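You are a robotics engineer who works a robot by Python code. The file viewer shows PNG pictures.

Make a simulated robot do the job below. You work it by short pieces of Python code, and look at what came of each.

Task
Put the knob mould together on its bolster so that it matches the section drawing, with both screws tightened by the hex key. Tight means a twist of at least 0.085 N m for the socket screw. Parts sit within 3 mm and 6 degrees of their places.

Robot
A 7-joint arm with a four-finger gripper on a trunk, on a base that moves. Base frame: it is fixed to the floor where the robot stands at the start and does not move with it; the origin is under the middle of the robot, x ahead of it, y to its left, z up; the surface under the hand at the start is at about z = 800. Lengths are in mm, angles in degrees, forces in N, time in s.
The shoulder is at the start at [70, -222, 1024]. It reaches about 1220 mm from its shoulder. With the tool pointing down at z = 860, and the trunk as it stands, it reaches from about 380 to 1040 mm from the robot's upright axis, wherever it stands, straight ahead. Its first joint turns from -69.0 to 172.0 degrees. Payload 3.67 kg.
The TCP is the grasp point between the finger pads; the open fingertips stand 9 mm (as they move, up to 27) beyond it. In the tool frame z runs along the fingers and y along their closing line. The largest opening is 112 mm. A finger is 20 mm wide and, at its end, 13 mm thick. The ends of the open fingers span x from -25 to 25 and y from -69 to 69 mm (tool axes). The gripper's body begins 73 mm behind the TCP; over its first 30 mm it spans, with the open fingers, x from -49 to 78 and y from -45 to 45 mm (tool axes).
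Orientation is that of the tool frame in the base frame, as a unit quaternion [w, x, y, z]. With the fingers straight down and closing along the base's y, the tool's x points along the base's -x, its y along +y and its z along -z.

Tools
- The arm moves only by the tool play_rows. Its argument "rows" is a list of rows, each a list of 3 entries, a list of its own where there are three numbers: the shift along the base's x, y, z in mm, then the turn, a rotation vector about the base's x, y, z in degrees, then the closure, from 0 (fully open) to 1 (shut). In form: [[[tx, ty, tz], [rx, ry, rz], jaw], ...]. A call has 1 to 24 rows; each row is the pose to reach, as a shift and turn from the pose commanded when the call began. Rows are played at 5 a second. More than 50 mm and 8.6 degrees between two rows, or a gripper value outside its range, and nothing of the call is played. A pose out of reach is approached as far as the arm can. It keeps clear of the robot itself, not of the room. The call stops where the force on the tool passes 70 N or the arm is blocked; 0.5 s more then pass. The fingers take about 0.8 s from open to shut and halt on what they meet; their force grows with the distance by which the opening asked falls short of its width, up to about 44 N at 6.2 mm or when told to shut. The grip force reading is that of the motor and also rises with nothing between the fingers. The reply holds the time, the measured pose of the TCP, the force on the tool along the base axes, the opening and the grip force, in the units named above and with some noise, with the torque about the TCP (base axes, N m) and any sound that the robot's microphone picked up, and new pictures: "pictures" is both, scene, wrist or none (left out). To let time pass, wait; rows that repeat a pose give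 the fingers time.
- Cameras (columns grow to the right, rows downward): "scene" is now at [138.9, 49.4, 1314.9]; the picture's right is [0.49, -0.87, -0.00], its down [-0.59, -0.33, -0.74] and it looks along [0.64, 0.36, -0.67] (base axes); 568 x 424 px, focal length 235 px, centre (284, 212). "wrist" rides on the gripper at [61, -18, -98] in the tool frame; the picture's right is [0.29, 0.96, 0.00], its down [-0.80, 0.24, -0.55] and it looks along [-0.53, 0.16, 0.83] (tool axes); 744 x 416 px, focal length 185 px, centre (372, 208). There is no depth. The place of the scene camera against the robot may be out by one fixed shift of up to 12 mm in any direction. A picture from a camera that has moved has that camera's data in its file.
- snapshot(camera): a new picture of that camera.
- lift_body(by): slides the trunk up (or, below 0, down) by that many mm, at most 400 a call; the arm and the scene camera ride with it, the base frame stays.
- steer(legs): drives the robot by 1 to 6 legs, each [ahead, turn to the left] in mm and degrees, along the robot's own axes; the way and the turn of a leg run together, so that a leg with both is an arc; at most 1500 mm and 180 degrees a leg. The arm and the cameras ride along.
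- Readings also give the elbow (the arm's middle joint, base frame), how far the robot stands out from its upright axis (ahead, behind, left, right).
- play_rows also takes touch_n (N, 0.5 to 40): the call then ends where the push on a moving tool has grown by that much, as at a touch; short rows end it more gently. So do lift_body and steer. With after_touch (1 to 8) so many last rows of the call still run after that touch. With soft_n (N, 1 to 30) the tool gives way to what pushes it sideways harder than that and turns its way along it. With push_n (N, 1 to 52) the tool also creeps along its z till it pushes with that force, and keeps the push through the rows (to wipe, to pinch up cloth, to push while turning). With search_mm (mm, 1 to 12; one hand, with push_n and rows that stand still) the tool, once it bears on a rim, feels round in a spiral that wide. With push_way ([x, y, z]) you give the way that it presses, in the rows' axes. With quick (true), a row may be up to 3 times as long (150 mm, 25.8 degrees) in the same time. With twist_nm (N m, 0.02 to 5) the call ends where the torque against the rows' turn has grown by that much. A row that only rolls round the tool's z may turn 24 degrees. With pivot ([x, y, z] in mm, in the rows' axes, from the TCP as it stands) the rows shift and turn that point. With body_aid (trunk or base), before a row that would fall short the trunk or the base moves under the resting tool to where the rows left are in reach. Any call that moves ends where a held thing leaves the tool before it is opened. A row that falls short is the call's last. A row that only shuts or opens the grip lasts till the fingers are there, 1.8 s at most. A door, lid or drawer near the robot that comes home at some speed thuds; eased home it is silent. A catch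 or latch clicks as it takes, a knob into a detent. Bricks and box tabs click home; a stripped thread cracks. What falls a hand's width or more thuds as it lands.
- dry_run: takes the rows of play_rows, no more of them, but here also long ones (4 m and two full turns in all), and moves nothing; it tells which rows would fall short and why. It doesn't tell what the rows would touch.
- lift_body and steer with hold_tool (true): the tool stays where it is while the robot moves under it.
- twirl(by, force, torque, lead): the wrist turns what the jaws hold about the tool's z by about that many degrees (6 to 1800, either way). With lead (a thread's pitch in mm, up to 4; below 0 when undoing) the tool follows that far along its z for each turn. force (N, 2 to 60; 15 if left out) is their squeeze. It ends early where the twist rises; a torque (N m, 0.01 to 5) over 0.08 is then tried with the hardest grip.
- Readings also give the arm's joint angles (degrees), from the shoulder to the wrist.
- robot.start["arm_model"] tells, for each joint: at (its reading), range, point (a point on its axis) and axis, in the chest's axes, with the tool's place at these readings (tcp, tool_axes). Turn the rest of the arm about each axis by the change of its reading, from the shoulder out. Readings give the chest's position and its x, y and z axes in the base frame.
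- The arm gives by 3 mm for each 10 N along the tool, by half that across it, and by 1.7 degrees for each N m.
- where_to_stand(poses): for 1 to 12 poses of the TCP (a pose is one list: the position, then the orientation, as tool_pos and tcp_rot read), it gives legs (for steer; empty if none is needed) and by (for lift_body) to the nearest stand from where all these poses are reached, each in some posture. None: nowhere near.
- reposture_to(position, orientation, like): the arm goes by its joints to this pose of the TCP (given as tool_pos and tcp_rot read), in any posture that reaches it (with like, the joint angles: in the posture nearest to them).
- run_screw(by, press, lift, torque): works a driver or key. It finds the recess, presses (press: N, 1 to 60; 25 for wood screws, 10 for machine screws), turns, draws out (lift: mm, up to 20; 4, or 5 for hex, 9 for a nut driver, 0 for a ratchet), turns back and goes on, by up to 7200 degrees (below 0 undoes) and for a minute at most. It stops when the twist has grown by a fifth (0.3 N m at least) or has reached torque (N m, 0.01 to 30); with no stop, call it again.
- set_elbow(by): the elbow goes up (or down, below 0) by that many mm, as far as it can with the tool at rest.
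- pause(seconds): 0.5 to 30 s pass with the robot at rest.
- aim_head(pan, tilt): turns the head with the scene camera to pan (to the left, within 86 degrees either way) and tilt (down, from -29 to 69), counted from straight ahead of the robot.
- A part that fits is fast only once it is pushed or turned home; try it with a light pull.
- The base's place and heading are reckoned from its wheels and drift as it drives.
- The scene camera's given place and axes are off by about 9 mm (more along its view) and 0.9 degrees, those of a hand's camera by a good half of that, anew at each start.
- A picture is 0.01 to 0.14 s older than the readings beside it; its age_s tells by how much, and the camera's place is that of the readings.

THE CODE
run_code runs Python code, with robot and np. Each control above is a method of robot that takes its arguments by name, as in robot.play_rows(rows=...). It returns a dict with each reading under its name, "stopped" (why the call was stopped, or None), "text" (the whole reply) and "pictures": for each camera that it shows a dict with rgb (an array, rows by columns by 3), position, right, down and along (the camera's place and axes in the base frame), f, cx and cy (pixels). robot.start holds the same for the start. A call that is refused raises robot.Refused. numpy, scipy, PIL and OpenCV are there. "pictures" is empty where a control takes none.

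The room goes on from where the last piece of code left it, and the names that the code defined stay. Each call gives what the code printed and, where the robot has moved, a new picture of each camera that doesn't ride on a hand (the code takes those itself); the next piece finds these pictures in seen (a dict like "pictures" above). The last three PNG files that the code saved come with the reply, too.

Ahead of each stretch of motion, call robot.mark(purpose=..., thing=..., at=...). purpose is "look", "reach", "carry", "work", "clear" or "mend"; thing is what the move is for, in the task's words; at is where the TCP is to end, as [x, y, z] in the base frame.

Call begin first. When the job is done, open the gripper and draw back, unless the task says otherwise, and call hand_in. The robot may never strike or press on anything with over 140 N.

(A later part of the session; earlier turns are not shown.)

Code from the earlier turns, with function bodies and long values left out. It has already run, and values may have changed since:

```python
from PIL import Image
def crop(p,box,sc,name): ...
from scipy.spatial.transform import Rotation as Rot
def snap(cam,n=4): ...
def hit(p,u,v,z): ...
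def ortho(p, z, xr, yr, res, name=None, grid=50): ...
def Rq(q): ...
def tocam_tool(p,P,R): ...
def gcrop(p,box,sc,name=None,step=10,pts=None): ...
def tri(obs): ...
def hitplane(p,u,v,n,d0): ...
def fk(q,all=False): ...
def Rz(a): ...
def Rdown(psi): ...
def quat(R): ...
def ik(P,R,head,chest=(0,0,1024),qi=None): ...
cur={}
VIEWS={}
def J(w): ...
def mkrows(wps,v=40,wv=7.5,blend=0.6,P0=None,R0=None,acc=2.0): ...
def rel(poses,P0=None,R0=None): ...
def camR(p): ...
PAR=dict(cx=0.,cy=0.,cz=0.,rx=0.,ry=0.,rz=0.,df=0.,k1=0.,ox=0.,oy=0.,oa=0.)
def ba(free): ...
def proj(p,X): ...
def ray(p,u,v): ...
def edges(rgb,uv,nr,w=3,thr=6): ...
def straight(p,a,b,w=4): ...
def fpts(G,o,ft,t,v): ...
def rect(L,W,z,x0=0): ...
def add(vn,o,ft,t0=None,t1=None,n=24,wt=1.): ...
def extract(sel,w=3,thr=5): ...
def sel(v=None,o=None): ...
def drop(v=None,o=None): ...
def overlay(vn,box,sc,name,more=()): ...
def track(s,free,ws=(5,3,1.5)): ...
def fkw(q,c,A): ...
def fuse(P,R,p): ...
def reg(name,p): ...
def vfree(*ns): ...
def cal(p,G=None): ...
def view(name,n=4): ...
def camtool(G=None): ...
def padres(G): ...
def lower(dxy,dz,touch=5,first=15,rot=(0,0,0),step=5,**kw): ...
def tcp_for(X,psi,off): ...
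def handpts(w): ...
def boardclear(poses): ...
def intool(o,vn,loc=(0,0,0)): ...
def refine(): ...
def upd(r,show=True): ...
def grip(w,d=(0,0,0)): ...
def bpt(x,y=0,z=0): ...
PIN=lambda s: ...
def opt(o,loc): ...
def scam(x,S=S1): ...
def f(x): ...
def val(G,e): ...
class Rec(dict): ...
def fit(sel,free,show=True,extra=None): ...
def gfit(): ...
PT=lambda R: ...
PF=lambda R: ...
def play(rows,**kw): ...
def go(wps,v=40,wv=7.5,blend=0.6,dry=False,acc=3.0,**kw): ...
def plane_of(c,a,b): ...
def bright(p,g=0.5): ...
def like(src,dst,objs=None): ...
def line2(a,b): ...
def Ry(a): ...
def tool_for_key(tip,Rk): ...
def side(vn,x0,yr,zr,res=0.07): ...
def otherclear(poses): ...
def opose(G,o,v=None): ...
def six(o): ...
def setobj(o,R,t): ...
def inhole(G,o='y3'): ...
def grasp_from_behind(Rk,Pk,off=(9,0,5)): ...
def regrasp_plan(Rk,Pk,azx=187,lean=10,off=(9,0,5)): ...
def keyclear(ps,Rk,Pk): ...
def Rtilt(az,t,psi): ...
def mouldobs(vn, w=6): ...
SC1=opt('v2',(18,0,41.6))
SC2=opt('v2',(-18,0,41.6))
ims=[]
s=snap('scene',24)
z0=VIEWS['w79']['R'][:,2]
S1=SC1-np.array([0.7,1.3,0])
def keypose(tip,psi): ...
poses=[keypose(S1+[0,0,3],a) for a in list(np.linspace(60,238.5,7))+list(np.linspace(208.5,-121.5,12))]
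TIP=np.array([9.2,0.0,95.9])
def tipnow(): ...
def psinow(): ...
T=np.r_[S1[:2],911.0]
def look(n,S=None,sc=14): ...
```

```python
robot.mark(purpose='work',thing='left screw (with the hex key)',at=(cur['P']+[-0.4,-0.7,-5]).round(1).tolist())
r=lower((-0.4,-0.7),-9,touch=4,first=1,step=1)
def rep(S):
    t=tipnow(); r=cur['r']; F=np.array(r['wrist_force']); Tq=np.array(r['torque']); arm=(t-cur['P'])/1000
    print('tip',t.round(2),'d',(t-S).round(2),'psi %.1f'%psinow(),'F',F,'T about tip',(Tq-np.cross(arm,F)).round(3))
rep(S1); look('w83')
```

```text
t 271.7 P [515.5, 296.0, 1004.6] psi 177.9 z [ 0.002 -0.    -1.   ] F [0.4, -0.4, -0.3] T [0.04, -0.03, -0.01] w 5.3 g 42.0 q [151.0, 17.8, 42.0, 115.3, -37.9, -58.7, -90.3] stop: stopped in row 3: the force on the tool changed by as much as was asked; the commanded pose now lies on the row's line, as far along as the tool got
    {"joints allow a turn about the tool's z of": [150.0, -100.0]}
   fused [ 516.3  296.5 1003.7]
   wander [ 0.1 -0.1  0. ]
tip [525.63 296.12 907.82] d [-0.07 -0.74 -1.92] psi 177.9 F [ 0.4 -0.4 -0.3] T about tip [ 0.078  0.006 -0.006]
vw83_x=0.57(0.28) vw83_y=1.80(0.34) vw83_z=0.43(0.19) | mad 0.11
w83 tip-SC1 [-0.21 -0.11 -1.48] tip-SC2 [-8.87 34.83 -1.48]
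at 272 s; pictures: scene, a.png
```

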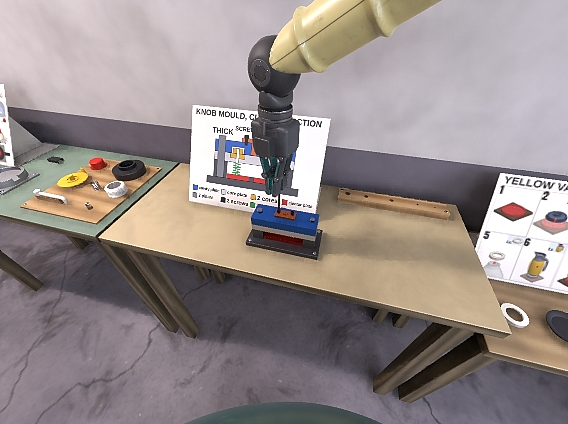

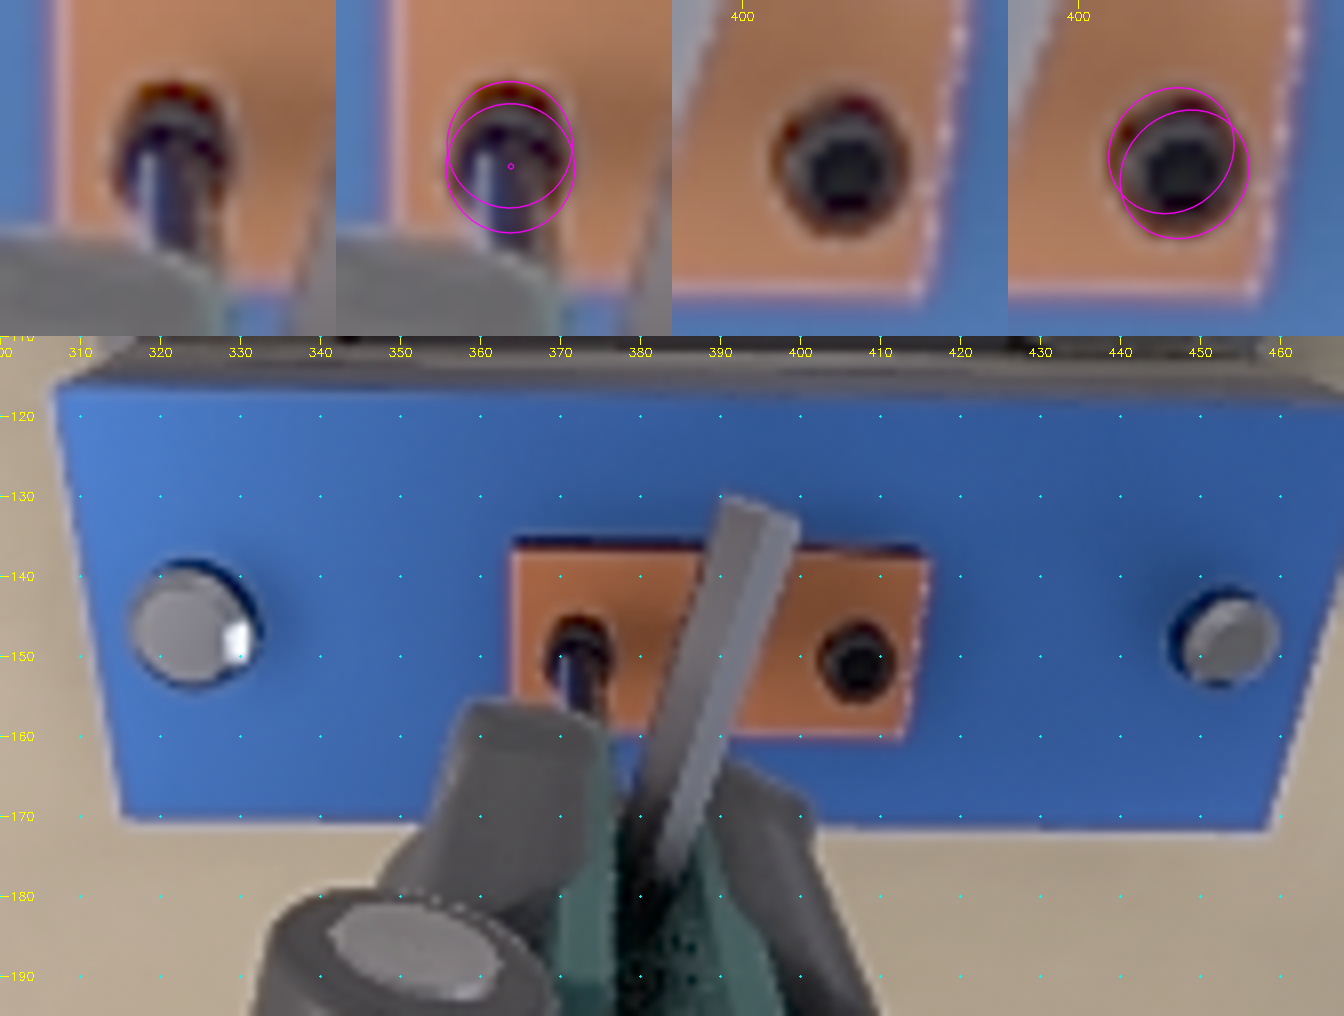

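```python
def turn(ang,step,push=5,dxy=(0,0),ease=True,**kw):
    n=int(np.ceil(abs(ang)/step))+(1 if ease else 0); w=np.ones(n)
    if ease: w[0]=w[-1]=0.5
    a=np.cumsum(w)/w.sum()
    rows=[[[float(dxy[0]*f),float(dxy[1]*f),0.0],(cur['R'][:,2]*ang*f).round(4).tolist(),1.0] for f in a]
    if push: kw['push_n']=push
    return play(rows,pivot=(cur['R']@TIP).round(2).tolist(),**kw)
robot.mark(purpose='work',thing='left screw (with the hex key)',at=keypose(tipnow()-[0,0,3],110)[0].round(1).tolist())
r=turn(68,6,push=5,twist_nm=0.13)
rep(S1); look('w84')
```

```text
t 274.8 P [522.7, 305.6, 1000.7] psi 110.0 z [-0.003 -0.005 -1.   ] F [0.7, 0.3, 5.8] T [-0.06, -0.12, 0.02] w 5.3 g 41.8 q [159.1, 4.3, 28.8, 113.8, -17.6, -51.1, -40.9] stop: None
    {"joints allow a turn about the tool's z of": [80.0, -170.0]}
   fused [ 522.7  305.7 1000.4]
   wander [0. 0. 0.]
tip [525.58 296.7  904.53] d [-0.12 -0.16 -5.2 ] psi 109.9 F [0.7 0.3 5.8] T about tip [-0.036 -0.036  0.013]
vw84_x=0.79(0.30) vw84_y=1.16(0.32) vw84_z=0.05(0.51) | mad 0.05
w84 tip-SC1 [-0.01 -0.21 -5.16] tip-SC2 [-8.67 34.74 -5.16]
at 275 s; pictures: scene, a.png
```

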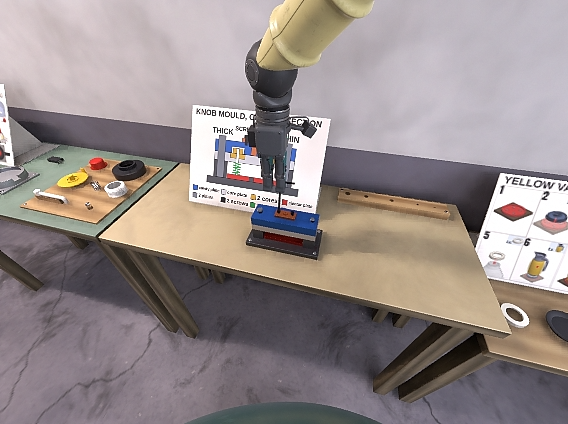

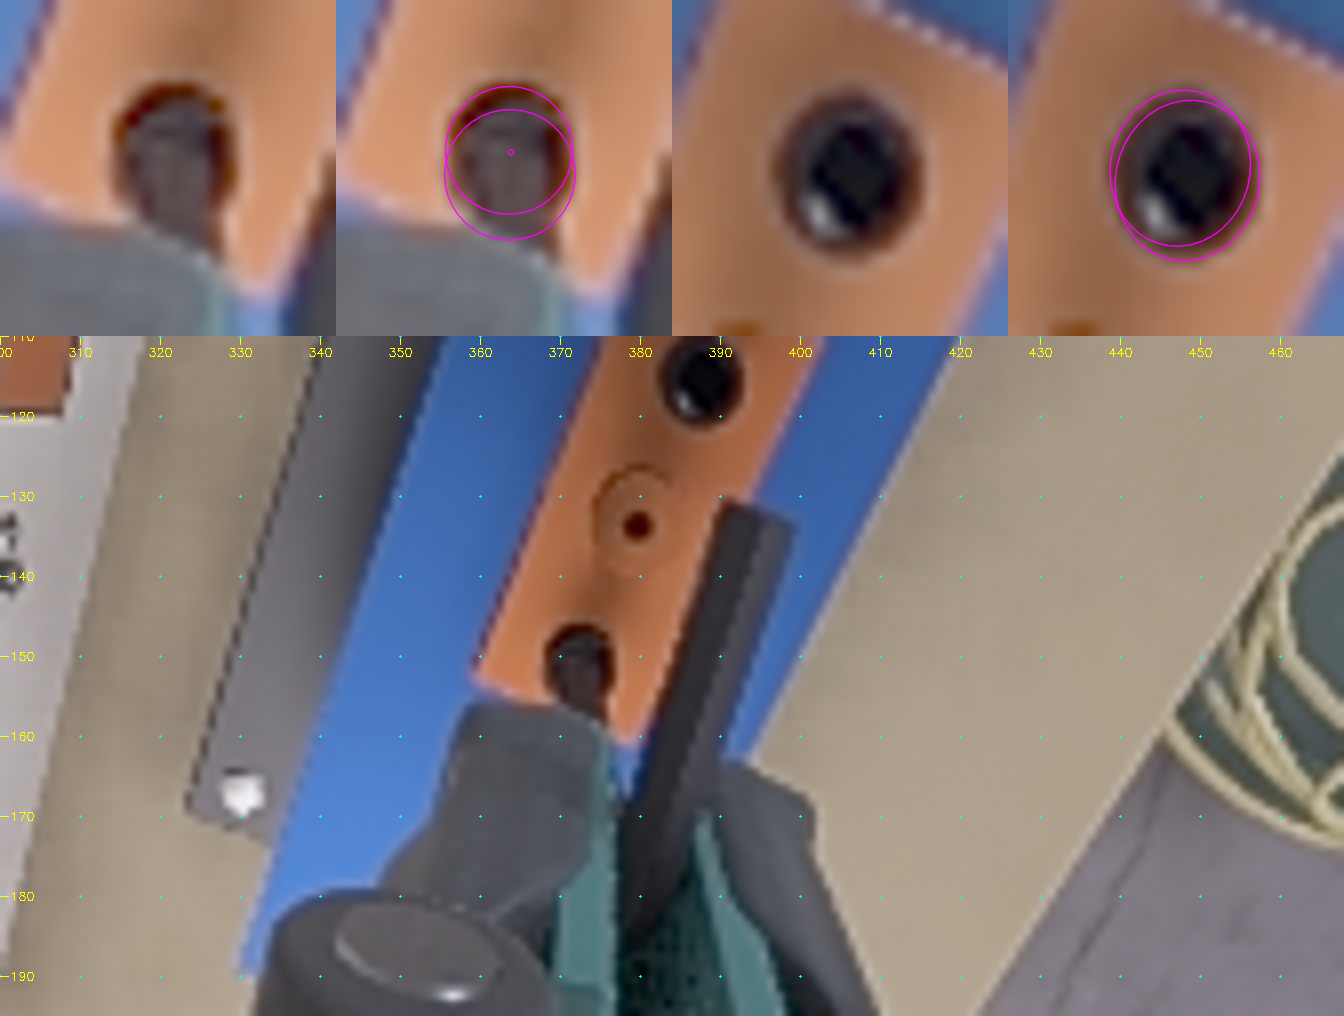

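```python
robot.mark(purpose='work',thing='left screw (with the hex key)',at=keypose(tipnow(),-120)[0].round(1).tolist())
try:
    r=turn(230,14,push=5,twist_nm=0.11)
except robot.Refused as e: print('refused',e)
rep(S1); look('w85')
```

```text
refused row 2 steps farther than a row can; nothing moved
tip [525.58 296.7  904.53] d [-0.12 -0.16 -5.2 ] psi 109.9 F [0.7 0.3 5.8] T about tip [-0.036 -0.036  0.013]
vw85_x=0.79(0.30) vw85_y=1.15(0.32) vw85_z=0.05(0.51) | mad 0.05
w85 tip-SC1 [-0.01 -0.21 -5.16] tip-SC2 [-8.67 34.73 -5.16]
at 275 s; pictures: scene, a.png
```

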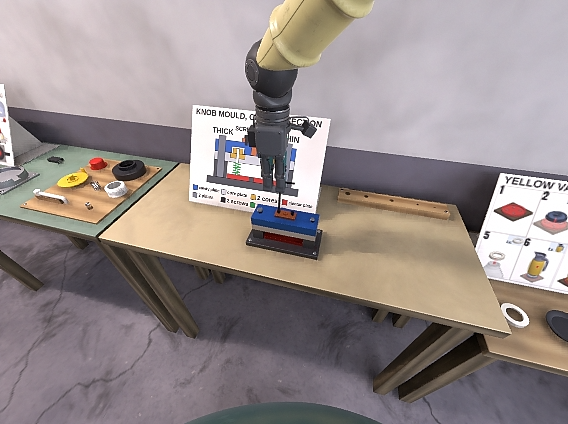

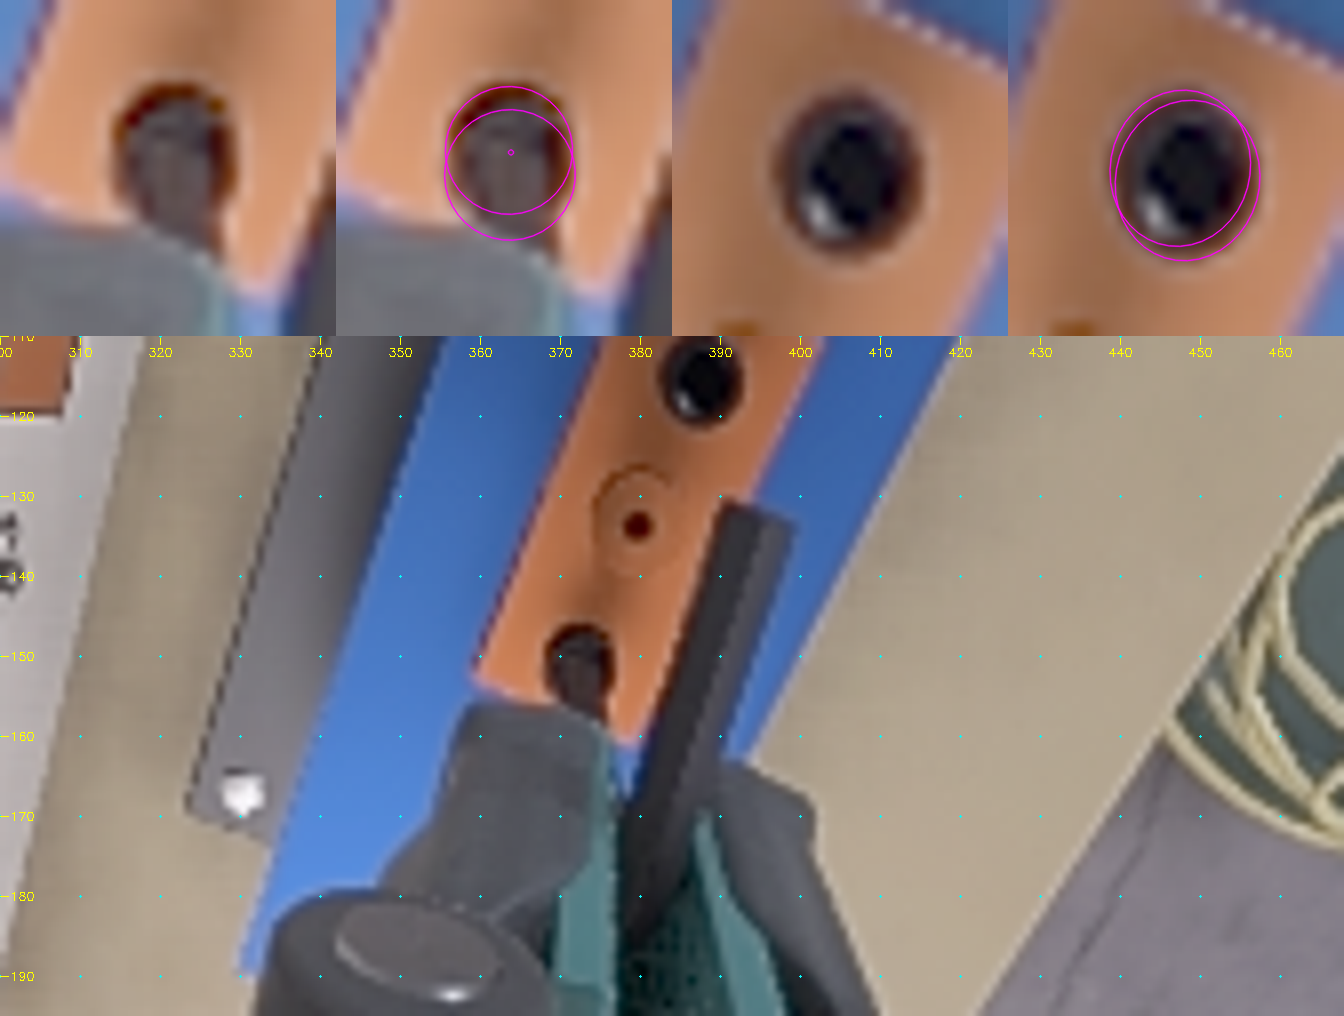

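```python
def turn(ang,step=8.4,push=5,dxy=(0,0),ease=True,dry=False,**kw):
    n=int(np.ceil(abs(ang)/step))+(1 if ease else 0); w=np.ones(n)
    if ease: w[0]=w[-1]=0.5
    a=np.cumsum(w)/w.sum()
    if dry:
        t=tipnow(); poses=[(t-Rz(-ang*f)@cur['R']@TIP,Rz(-ang*f)@cur['R'],1.0) for f in a]; s=robot.dry_run(rows=rel(poses))['text']; print(s); return s
    rows=[[[float(dxy[0]*f),float(dxy[1]*f),0.0],[0.0,0.0,float(-ang*f)],1.0] for f in a]
    if push: kw['push_n']=push
    return play(rows,pivot=(cur['R']@TIP).round(2).tolist(),**kw)
if 'every row' in turn(192,dry=True):
    robot.mark(purpose='work',thing='left screw (with the hex key)',at=keypose(tipnow(),-82)[0].round(1).tolist())
    r=turn(192,push=5,twist_nm=0.11)
    rep(S1); look('w85')
```

```text
every row is in reach
t 279.3 P [532.1, 290.3, 1000.4] psi -39.8 z [ 0.003  0.001 -1.   ] F [0.7, 0.0, 0.2] T [0.04, -0.01, 0.03] w 5.3 g 42.2 q [166.9, -14.4, 12.5, 114.9, 14.1, -49.6, 78.0] stop: stopped in row 20: the arm was blocked (arm near the robot's body); the commanded pose is now the measured one
    {"joints allow a turn about the tool's z of": [0.0, -320.0], 'stops so far': 1}
   fused [ 532.3  290.6 1000.1]
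   wander [0. 0. 0.]
tip [525.66 296.57 904.13] d [-0.04 -0.29 -5.6 ] psi -39.8 F [0.7 0.  0.2] T about tip [0.039 0.056 0.034]
vw85_x=3.51(0.27) vw85_y=0.80(0.32) vw85_z=-0.98(0.21) | mad 0.07
w85 tip-SC1 [ 2.92 -0.65 -6.58] tip-SC2 [-5.74 34.29 -6.58]
at 279 s; pictures: scene, a.png
```

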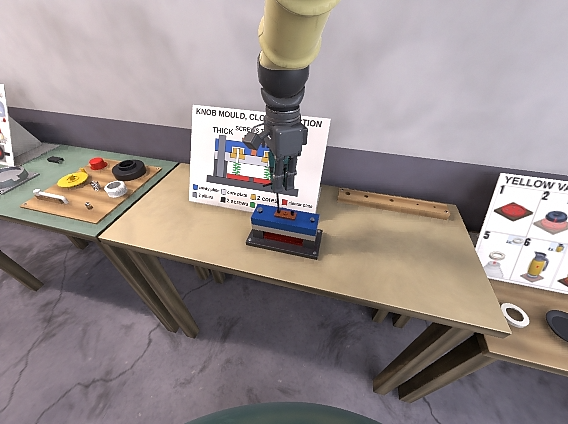

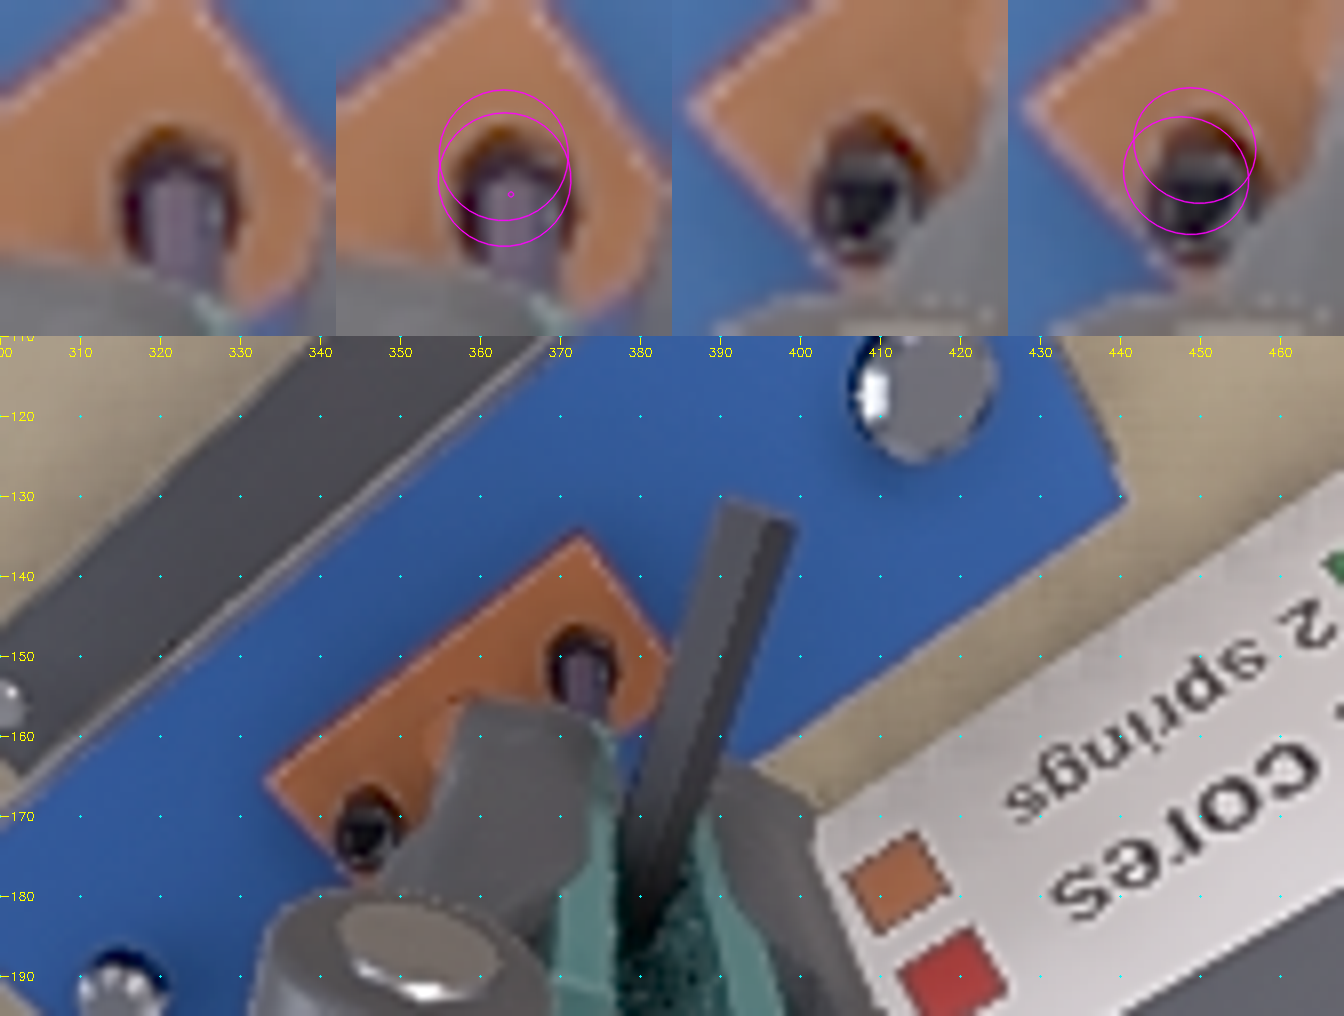

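```python
def back(ang,S,ztip,lift=7.0):
    P0=cur['cmd'].copy(); R0=cur['R']; ps=psinow(); Pe,Re,_=keypose(np.r_[S[:2],ztip],ps+ang); d=Pe-P0
    dr=np.degrees(Rot.from_matrix(Rdown(ps)@R0.T).as_rotvec()); C=Rot.from_rotvec(np.radians(dr)) if np.linalg.norm(dr)>0.5 else Rot.identity()
    def row(f,z,a): return [[float(d[0]*f),float(d[1]*f),float(z)],np.degrees((Rot.from_rotvec([0,0,np.radians(a)])*C).as_rotvec()).round(4).tolist(),1.0]
    n=int(np.ceil((ang-16-30)/21.5)); A=[23]+list(23+(ang-46)*np.arange(1,n+1)/n)+[ang-8]
    rows=[row(0,2.5,0),row(0,lift-1,0),row(.4,lift,8)]+[row(.4,lift,a) for a in A]+[row(1,(lift+d[2])/2,ang),row(1,d[2],ang)]
    s=robot.dry_run(rows=rows)['text']; print(len(rows),s)
    if 'every row' not in s: return
    robot.mark(purpose='work',thing=WHICH,at=Pe.round(1).tolist())
    return play(rows)
WHICH='left screw (with the hex key)'
S1=np.array([525.62,296.63,909.73])
try: r=back(304,S1,909.3)
except robot.Refused as e: print('refused',e)
rep(S1); look('w86')
```

```text
19 would fall short: row 12, 13, 14, 15 (row 12: the arm would meet the robot's body; short by 0.0 mm and 73.0 degrees; another posture of the arm reaches the last pose; with body_aid the robot looks for a place from which the rows are in reach)
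tip [525.66 296.57 904.13] d [ 0.04 -0.06 -5.6 ] psi -39.8 F [0.7 0.  0.2] T about tip [0.039 0.056 0.034]
vw86_x=3.48(0.29) vw86_y=0.62(0.35) vw86_z=0.54(1.08) | mad 0.07
w86 tip-SC1 [ 2.89 -0.92 -5.07] tip-SC2 [-5.77 34.02 -5.07]
at 279 s; pictures: scene, a.png
```

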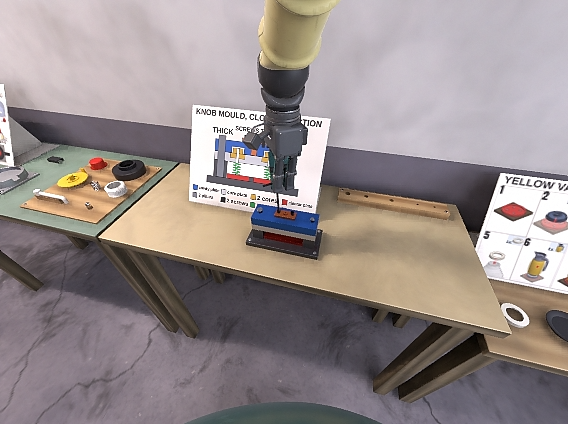

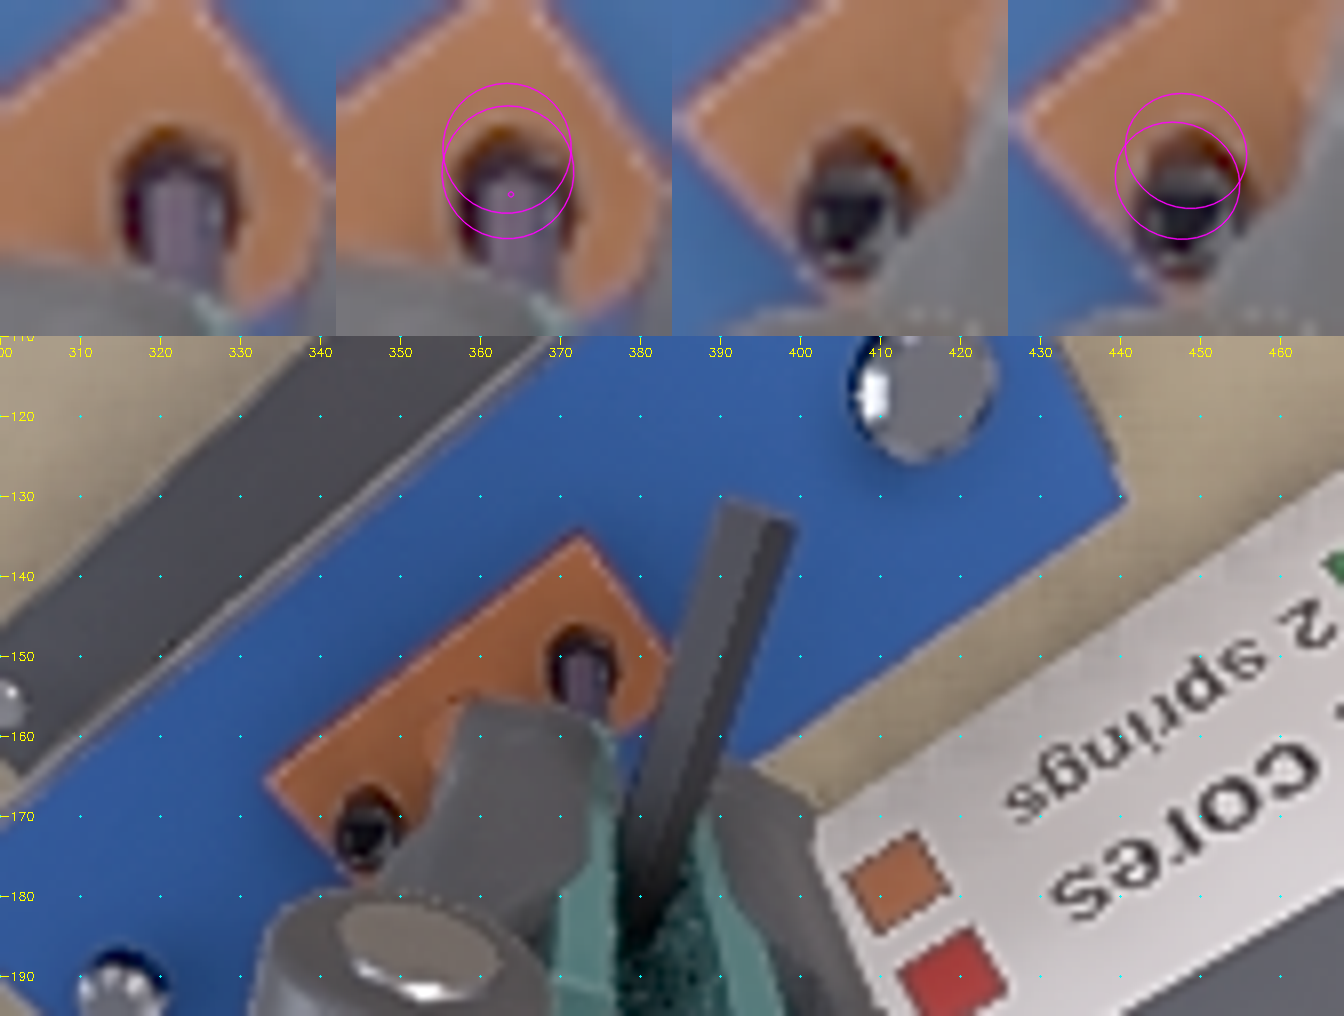

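```python
def back(ang,S,ztip,lift=7.0):
    P0=cur['cmd'].copy(); R0=cur['R']; Re=Rz(ang)@R0; Pe=np.r_[S[:2],ztip]-Re@TIP; d=Pe-P0
    def row(f,z,a): return [[float(d[0]*f),float(d[1]*f),float(z)],[0.0,0.0,float(a)],1.0]
    n=int(np.ceil((ang-16-30)/21.5)); A=[23]+list(23+(ang-46)*np.arange(1,n+1)/n)+[ang-8]
    rows=[row(0,2.5,0),row(0,lift-1,0),row(.4,lift,8)]+[row(.4,lift,a) for a in A]+[row(.9,(lift+d[2])/2,ang),row(1,d[2],ang)]
    s=robot.dry_run(rows=rows)['text']; print(len(rows),s)
    if 'every row' not in s: return
    robot.mark(purpose='work',thing=WHICH,at=Pe.round(1).tolist())
    return play(rows)
try: r=back(304,S1,909.3)
except robot.Refused as e: print('refused',e)
rep(S1); look('w86')
```

```text
19 every row is in reach
t 283.6 P [524.6, 288.2, 1003.8] psi -95.9 z [ 0.001  0.001 -1.   ] F [0.2, 0.3, -0.7] T [0.02, 0.02, -0.01] w 5.3 g 42.3 q [127.4, 33.5, 70.8, 115.5, -60.9, -80.4, -158.2] stop: None
    {"joints allow a turn about the tool's z of": [320.0, -20.0], 'stops so far': 1}
   fused [ 524.7  288.4 1004.5]
   wander [ 0.3  0.6 -0.7]
tip [525.82 297.55 908.61] d [ 0.2   0.92 -1.12] psi -96.0 F [ 0.2  0.3 -0.7] T about tip [-0.002  0.038 -0.008]
vw86_x=0.84(0.30) vw86_y=0.75(0.29) vw86_z=-0.63(0.47) | mad 0.14
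w86 tip-SC1 [ 0.3   0.24 -1.74] tip-SC2 [-8.36 35.18 -1.74]
at 284 s; pictures: scene, a.png
```

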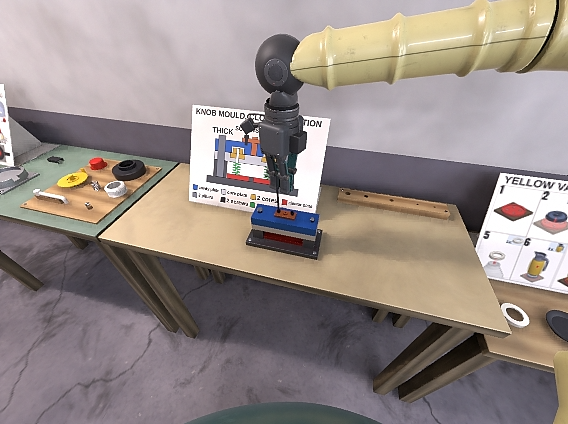

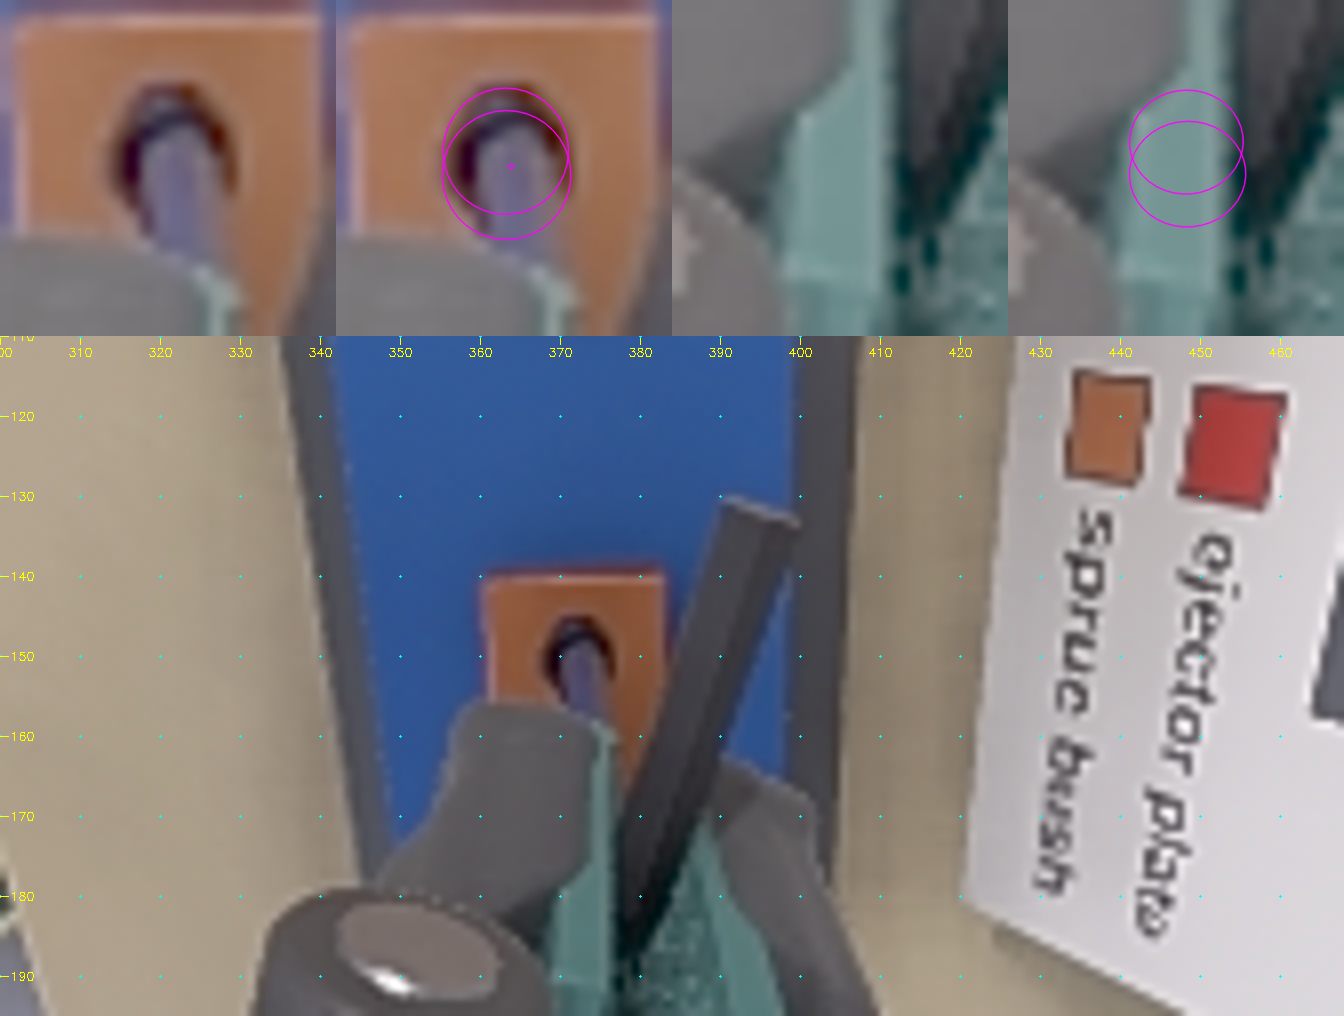

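```python
def enter(dxy,ang=56,push=5,**kw):
    A=[0,0,1,3,6,10,15]; 
    while A[-1]<ang: A.append(min(ang,A[-1]+7))
    rows=[[[float(dxy[0]),float(dxy[1]),0.0],[0.0,0.0,-float(a)],1.0] for a in A]
    return play(rows,pivot=(cur['R']@TIP).round(2).tolist(),push_n=push,**kw)
robot.mark(purpose='work',thing=WHICH,at=keypose(np.r_[S1[:2],903.5],20)[0].round(1).tolist())
r=enter((-0.25,-0.45),twist_nm=0.12); rep(S1)
if not r['stopped'] and tipnow()[2]<905.3:
    r=turn(188,twist_nm=0.11); rep(S1)
look('w87')
```

```text
t 286.6 P [516.3, 293.0, 1001.0] psi -152.0 z [ 0.003 -0.003 -1.   ] F [-0.2, 0.0, 6.5] T [0.04, -0.01, -0.01] w 5.3 g 41.5 q [136.0, 29.2, 60.4, 115.7, -54.9, -72.2, -106.0] stop: None
    {"joints allow a turn about the tool's z of": [250.0, -70.0], 'stops so far': 1}
   fused [ 517.2  293.4 1001. ]
   wander [0. 0. 0.]
tip [525.59 297.37 905.07] d [-0.03  0.74 -4.66] psi -152.0 F [-0.2  0.   6.5] T about tip [ 0.014  0.026 -0.011]
t 291.9 P [535.4, 299.4, 999.5] psi 19.9 z [-0.002  0.002 -1.   ] F [-0.9, -1.0, 6.5] T [-0.16, 0.19, 0.0] w 5.3 g 41.8 q [162.2, -2.3, 21.7, 113.5, -5.8, -49.2, 36.8] stop: None
    {"joints allow a turn about the tool's z of": [50.0, -260.0], 'stops so far': 1}
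   fused [ 535.6  300.2 1000. ]
   wander [0. 0. 0.]
tip [526.84 297.23 904.06] d [ 1.22  0.6  -5.67] psi 19.9 F [-0.9 -1.   6.5] T about tip [-0.045  0.047 -0.006]
vw87_x=-0.04(0.27) vw87_y=0.83(0.34) vw87_z=-0.17(0.16) | mad 0.11
w87 tip-SC1 [ 0.43  0.01 -5.85] tip-SC2 [-8.24 34.95 -5.85]
at 292 s; pictures: scene, a.png
```

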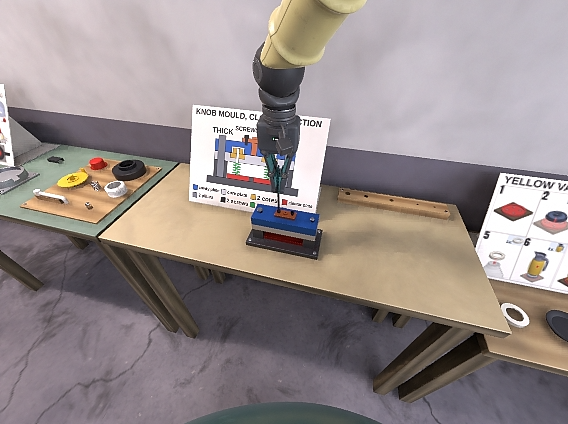

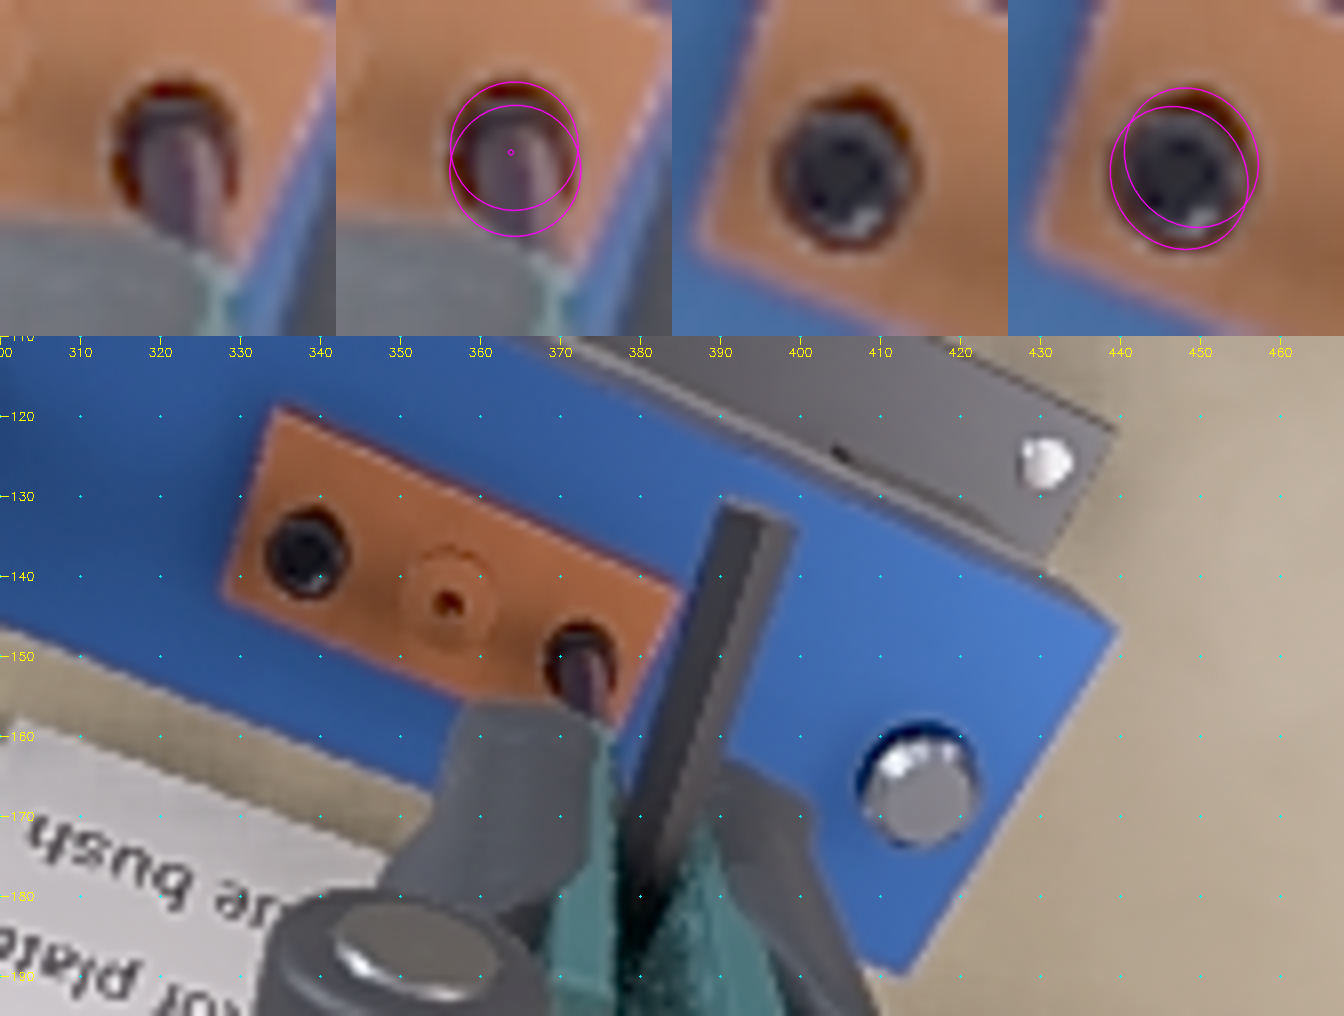

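```python
NV=[88]
def stroke(S,SC,ang=244,tw=0.11,step=8.4):
    zb=tipnow()[2]
    r=back(ang,S,zb+5.2,lift=8)
    tip=look('w%d'%NV[0]); NV[0]+=1
    e1=(tip-SC)[:2]; e2=(tipnow()-S)[:2]; e=(0.6*e1+0.4*e2) if np.linalg.norm(e1-e2)<1.5 else e2
    print('corr',e1.round(2),e2.round(2))
    robot.mark(purpose='work',thing=WHICH,at=keypose(np.r_[S[:2],zb-0.7],20)[0].round(1).tolist())
    r=enter(-0.8*e,twist_nm=tw+0.01); rep(S)
    if not r['stopped'] and tipnow()[2]<zb+1.3:
        r=turn(188,step,twist_nm=tw); rep(S)
    look('w%d'%NV[0]); NV[0]+=1
    return r
S1=np.array([525.75,297.05,909.73])
r=stroke(S1,SC1)
```

```text
17 every row is in reach
t 295.5 P [523.6, 287.1, 1001.8] psi -96.2 z [ 0.006 -0.    -1.   ] F [1.6, 1.0, 0.3] T [0.0, -0.13, 0.0] w 5.3 g 42.1 q [130.6, 32.5, 66.9, 115.9, -59.3, -77.5, -159.2] stop: None
    {"joints allow a turn about the tool's z of": [290.0, -20.0], 'stops so far': 1}
   fused [ 523.7  287.1 1001.7]
   wander [-0.8 -0.8 -3.4]
vw88_x=0.52(0.31) vw88_y=1.47(0.29) vw88_z=-0.05(0.60) | mad 0.14
w88 tip-SC1 [-0.58 -0.46 -3.96] tip-SC2 [-9.25 34.48 -3.96]
corr [-0.58 -0.46] [-0.46 -0.92]
t 298.6 P [517.6, 293.5, 999.9] psi -151.8 z [-0.006 -0.008 -1.   ] F [0.7, -1.7, 5.3] T [-0.18, -0.11, 0.01] w 5.3 g 42.3 q [139.0, 27.3, 56.5, 115.4, -51.8, -69.7, -108.8] stop: None
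    {"joints allow a turn about the tool's z of": [220.0, -70.0], 'stops so far': 1}
   fused [ 518.5  294.1 1000.4]
   wander [0. 0. 0.]
tip [526.15 297.71 904.43] d [ 0.4   0.66 -5.3 ] psi -151.8 F [ 0.7 -1.7  5.3] T about tip [-0.036 -0.002  0.025]
t 303.9 P [534.2, 300.2, 998.7] psi 19.7 z [ 0.001  0.004 -1.   ] F [1.7, 1.9, 3.1] T [0.11, -0.08, 0.02] w 5.3 g 41.9 q [163.8, -6.4, 18.7, 113.9, 0.9, -48.6, 30.9] stop: None
    {"joints allow a turn about the tool's z of": [30.0, -260.0], 'stops so far': 1}
   fused [534.3 300.1 998.8]
   wander [0. 0. 0.]
tip [525.83 297.48 902.9 ] d [ 0.08  0.43 -6.83] psi 19.7 F [1.7 1.9 3.1] T about tip [-0.064  0.057  0.032]
vw89_x=2.24(0.28) vw89_y=1.01(0.33) vw89_z=0.38(0.16) | mad 0.09
w89 tip-SC1 [ 1.79  0.35 -6.46] tip-SC2 [-6.87 35.29 -6.46]
at 304 s; pictures: scene, a.png
```

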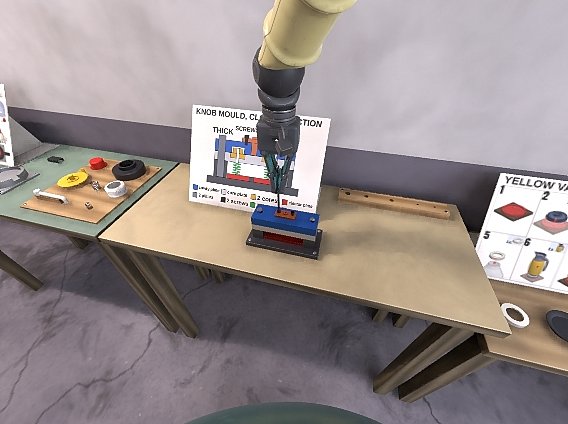

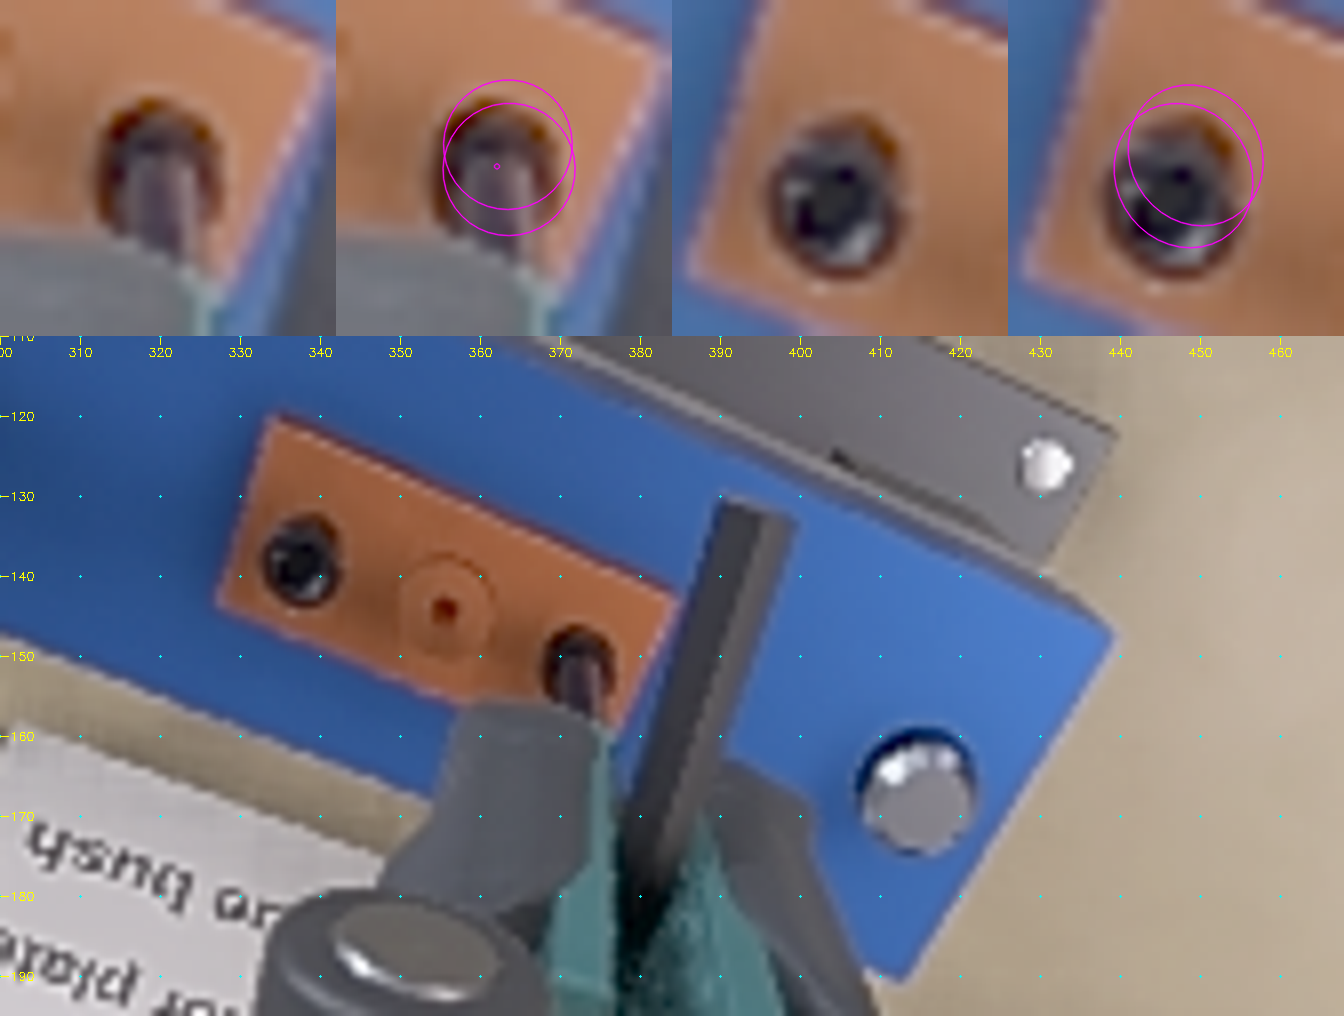

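```python
def fixcmd():
    F=cur['F']; cur['cmd']=cur['P']-np.array([0.15*F[0],0.15*F[1],0.33*max(0,F[2]+0.5)])
def stroke(S,SC,ang=244,tw=0.11,step=8.4):
    zb=tipnow()[2]; fixcmd()
    r=back(ang,S,zb+5.0,lift=9.5)
    tip=look('w%d'%NV[0]); NV[0]+=1
    e1=(tip-SC)[:2]; e2=(tipnow()-S)[:2]; e=(0.6*e1+0.4*e2) if np.linalg.norm(e1-e2)<1.3 else e2
    print('corr',e1.round(2),e2.round(2))
    robot.mark(purpose='work',thing=WHICH,at=keypose(np.r_[S[:2],zb-0.7],20)[0].round(1).tolist())
    r=enter(-0.8*e,twist_nm=tw); rep(S)
    if not r['stopped'] and tipnow()[2]<zb+1.5:
        left=188
        while left>0 and not r['stopped']:
            a=min(left,23*step); r=turn(a,step,twist_nm=tw); rep(S); left-=a
    look('w%d'%NV[0]); NV[0]+=1
    return r
S1=np.array([525.85,297.3,909.73])
r=stroke(S1,SC1,tw=0.12,step=6)
print(r['text'])
```

```text
17 every row is in reach
t 307.8 P [523.9, 287.7, 1003.3] psi -95.8 z [-0.003 -0.008 -1.   ] F [-0.3, -0.6, -0.9] T [0.02, -0.01, 0.02] w 5.3 g 41.4 q [132.8, 31.4, 64.2, 115.4, -57.1, -75.9, -161.2] stop: None
    {"joints allow a turn about the tool's z of": [280.0, -20.0], 'stops so far': 1}
   fused [ 524.   287.6 1003.3]
   wander [-0.5 -0.9 -0.5]
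vw90_x=0.55(0.31) vw90_y=2.04(0.29) vw90_z=-0.60(0.61) | mad 0.13
w90 tip-SC1 [-1.18 -0.01 -2.97] tip-SC2 [-9.84 34.93 -2.97]
corr [-1.18 -0.01] [-1.2  -1.33]
t 310.9 P [518.6, 292.7, 998.7] psi -152.0 z [ 0.006  0.001 -1.   ] F [1.6, 0.8, 4.9] T [0.04, -0.22, -0.01] w 5.3 g 42.1 q [141.7, 25.9, 53.4, 115.9, -50.1, -66.8, -110.2] stop: None
    {"joints allow a turn about the tool's z of": [210.0, -70.0], 'stops so far': 1}
   fused [518.1 292.8 999. ]
   wander [0. 0. 0.]
tip [526.84 297.15 903.16] d [ 0.99 -0.15 -6.57] psi -152.0 F [1.6 0.8 4.9] T about tip [-0.058 -0.024 -0.01 ]
t 316.2 P [529.8, 306.9, 999.1] psi 70.2 z [-0.01  -0.002 -1.   ] F [-1.0, -0.6, 5.9] T [-0.25, 0.17, 0.01] w 5.3 g 42.1 q [159.9, 1.6, 25.7, 113.1, -12.5, -50.3, -6.4] stop: None
    {"joints allow a turn about the tool's z of": [70.0, -210.0], 'stops so far': 1}
   fused [530.7 307.1 999.2]
   wander [0. 0. 0.]
tip [526.7  298.3  903.37] d [ 0.85  1.   -6.36] psi 70.2 F [-1.  -0.6  5.9] T about tip [-0.14   0.05   0.016]
t 318.7 P [535.9, 299.7, 998.6] psi 19.9 z [ 0.003  0.009 -1.   ] F [-0.7, -0.3, 3.9] T [-0.03, 0.13, -0.02] w 5.3 g 41.7 q [164.6, -9.1, 16.5, 113.8, 5.7, -48.5, 26.3] stop: None
    {"joints allow a turn about the tool's z of": [20.0, -260.0], 'stops so far': 1}
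   fused [535.6 300.1 998.5]
   wander [0. 0. 0.]
tip [527.19 297.71 902.52] d [ 1.34  0.41 -7.21] psi 20.0 F [-0.7 -0.3  3.9] T about tip [ 0.008  0.03  -0.021]
vw91_x=2.12(0.28) vw91_y=1.06(0.33) vw91_z=0.17(0.16) | mad 0.10
w91 tip-SC1 [ 3.03  0.69 -7.06] tip-SC2 [-5.63 35.63 -7.06]
time: 318.7
tool_pos: [535.9, 299.7, 998.6]
tcp_rot: [0.002, -0.173, 0.985, 0.004]
wrist_force: [-0.7, -0.3, 3.9]
torque: [-0.03, 0.13, -0.02]
grip_width: 5.3
grasp_force: 41.7
joint angles: [164.6, -9.1, 16.5, 113.8, 5.7, -48.5, 26.3]
elbow: [272.6, 14.7, 1509.7]
joints allow a turn about the tool's z of: [20.0, -260.0]
trunk travel left (down, up): [-472.0, 368.0]
robot x, y, heading: [-4.0, 1.1, 31.6]
stands out: [675.0, 280.0, 300.0, 300.0]
chest position: [0.2, 0.9, 1024.7]
chest axes: [[0.8509, 0.5253, 0.0001], [-0.5253, 0.8509, 0.0004], [0.0002, -0.0004, 1.0]]
head pan, tilt: [-3.0, 42.4]
stops so far: 1
at 319 s; pictures: scene, a.png
```

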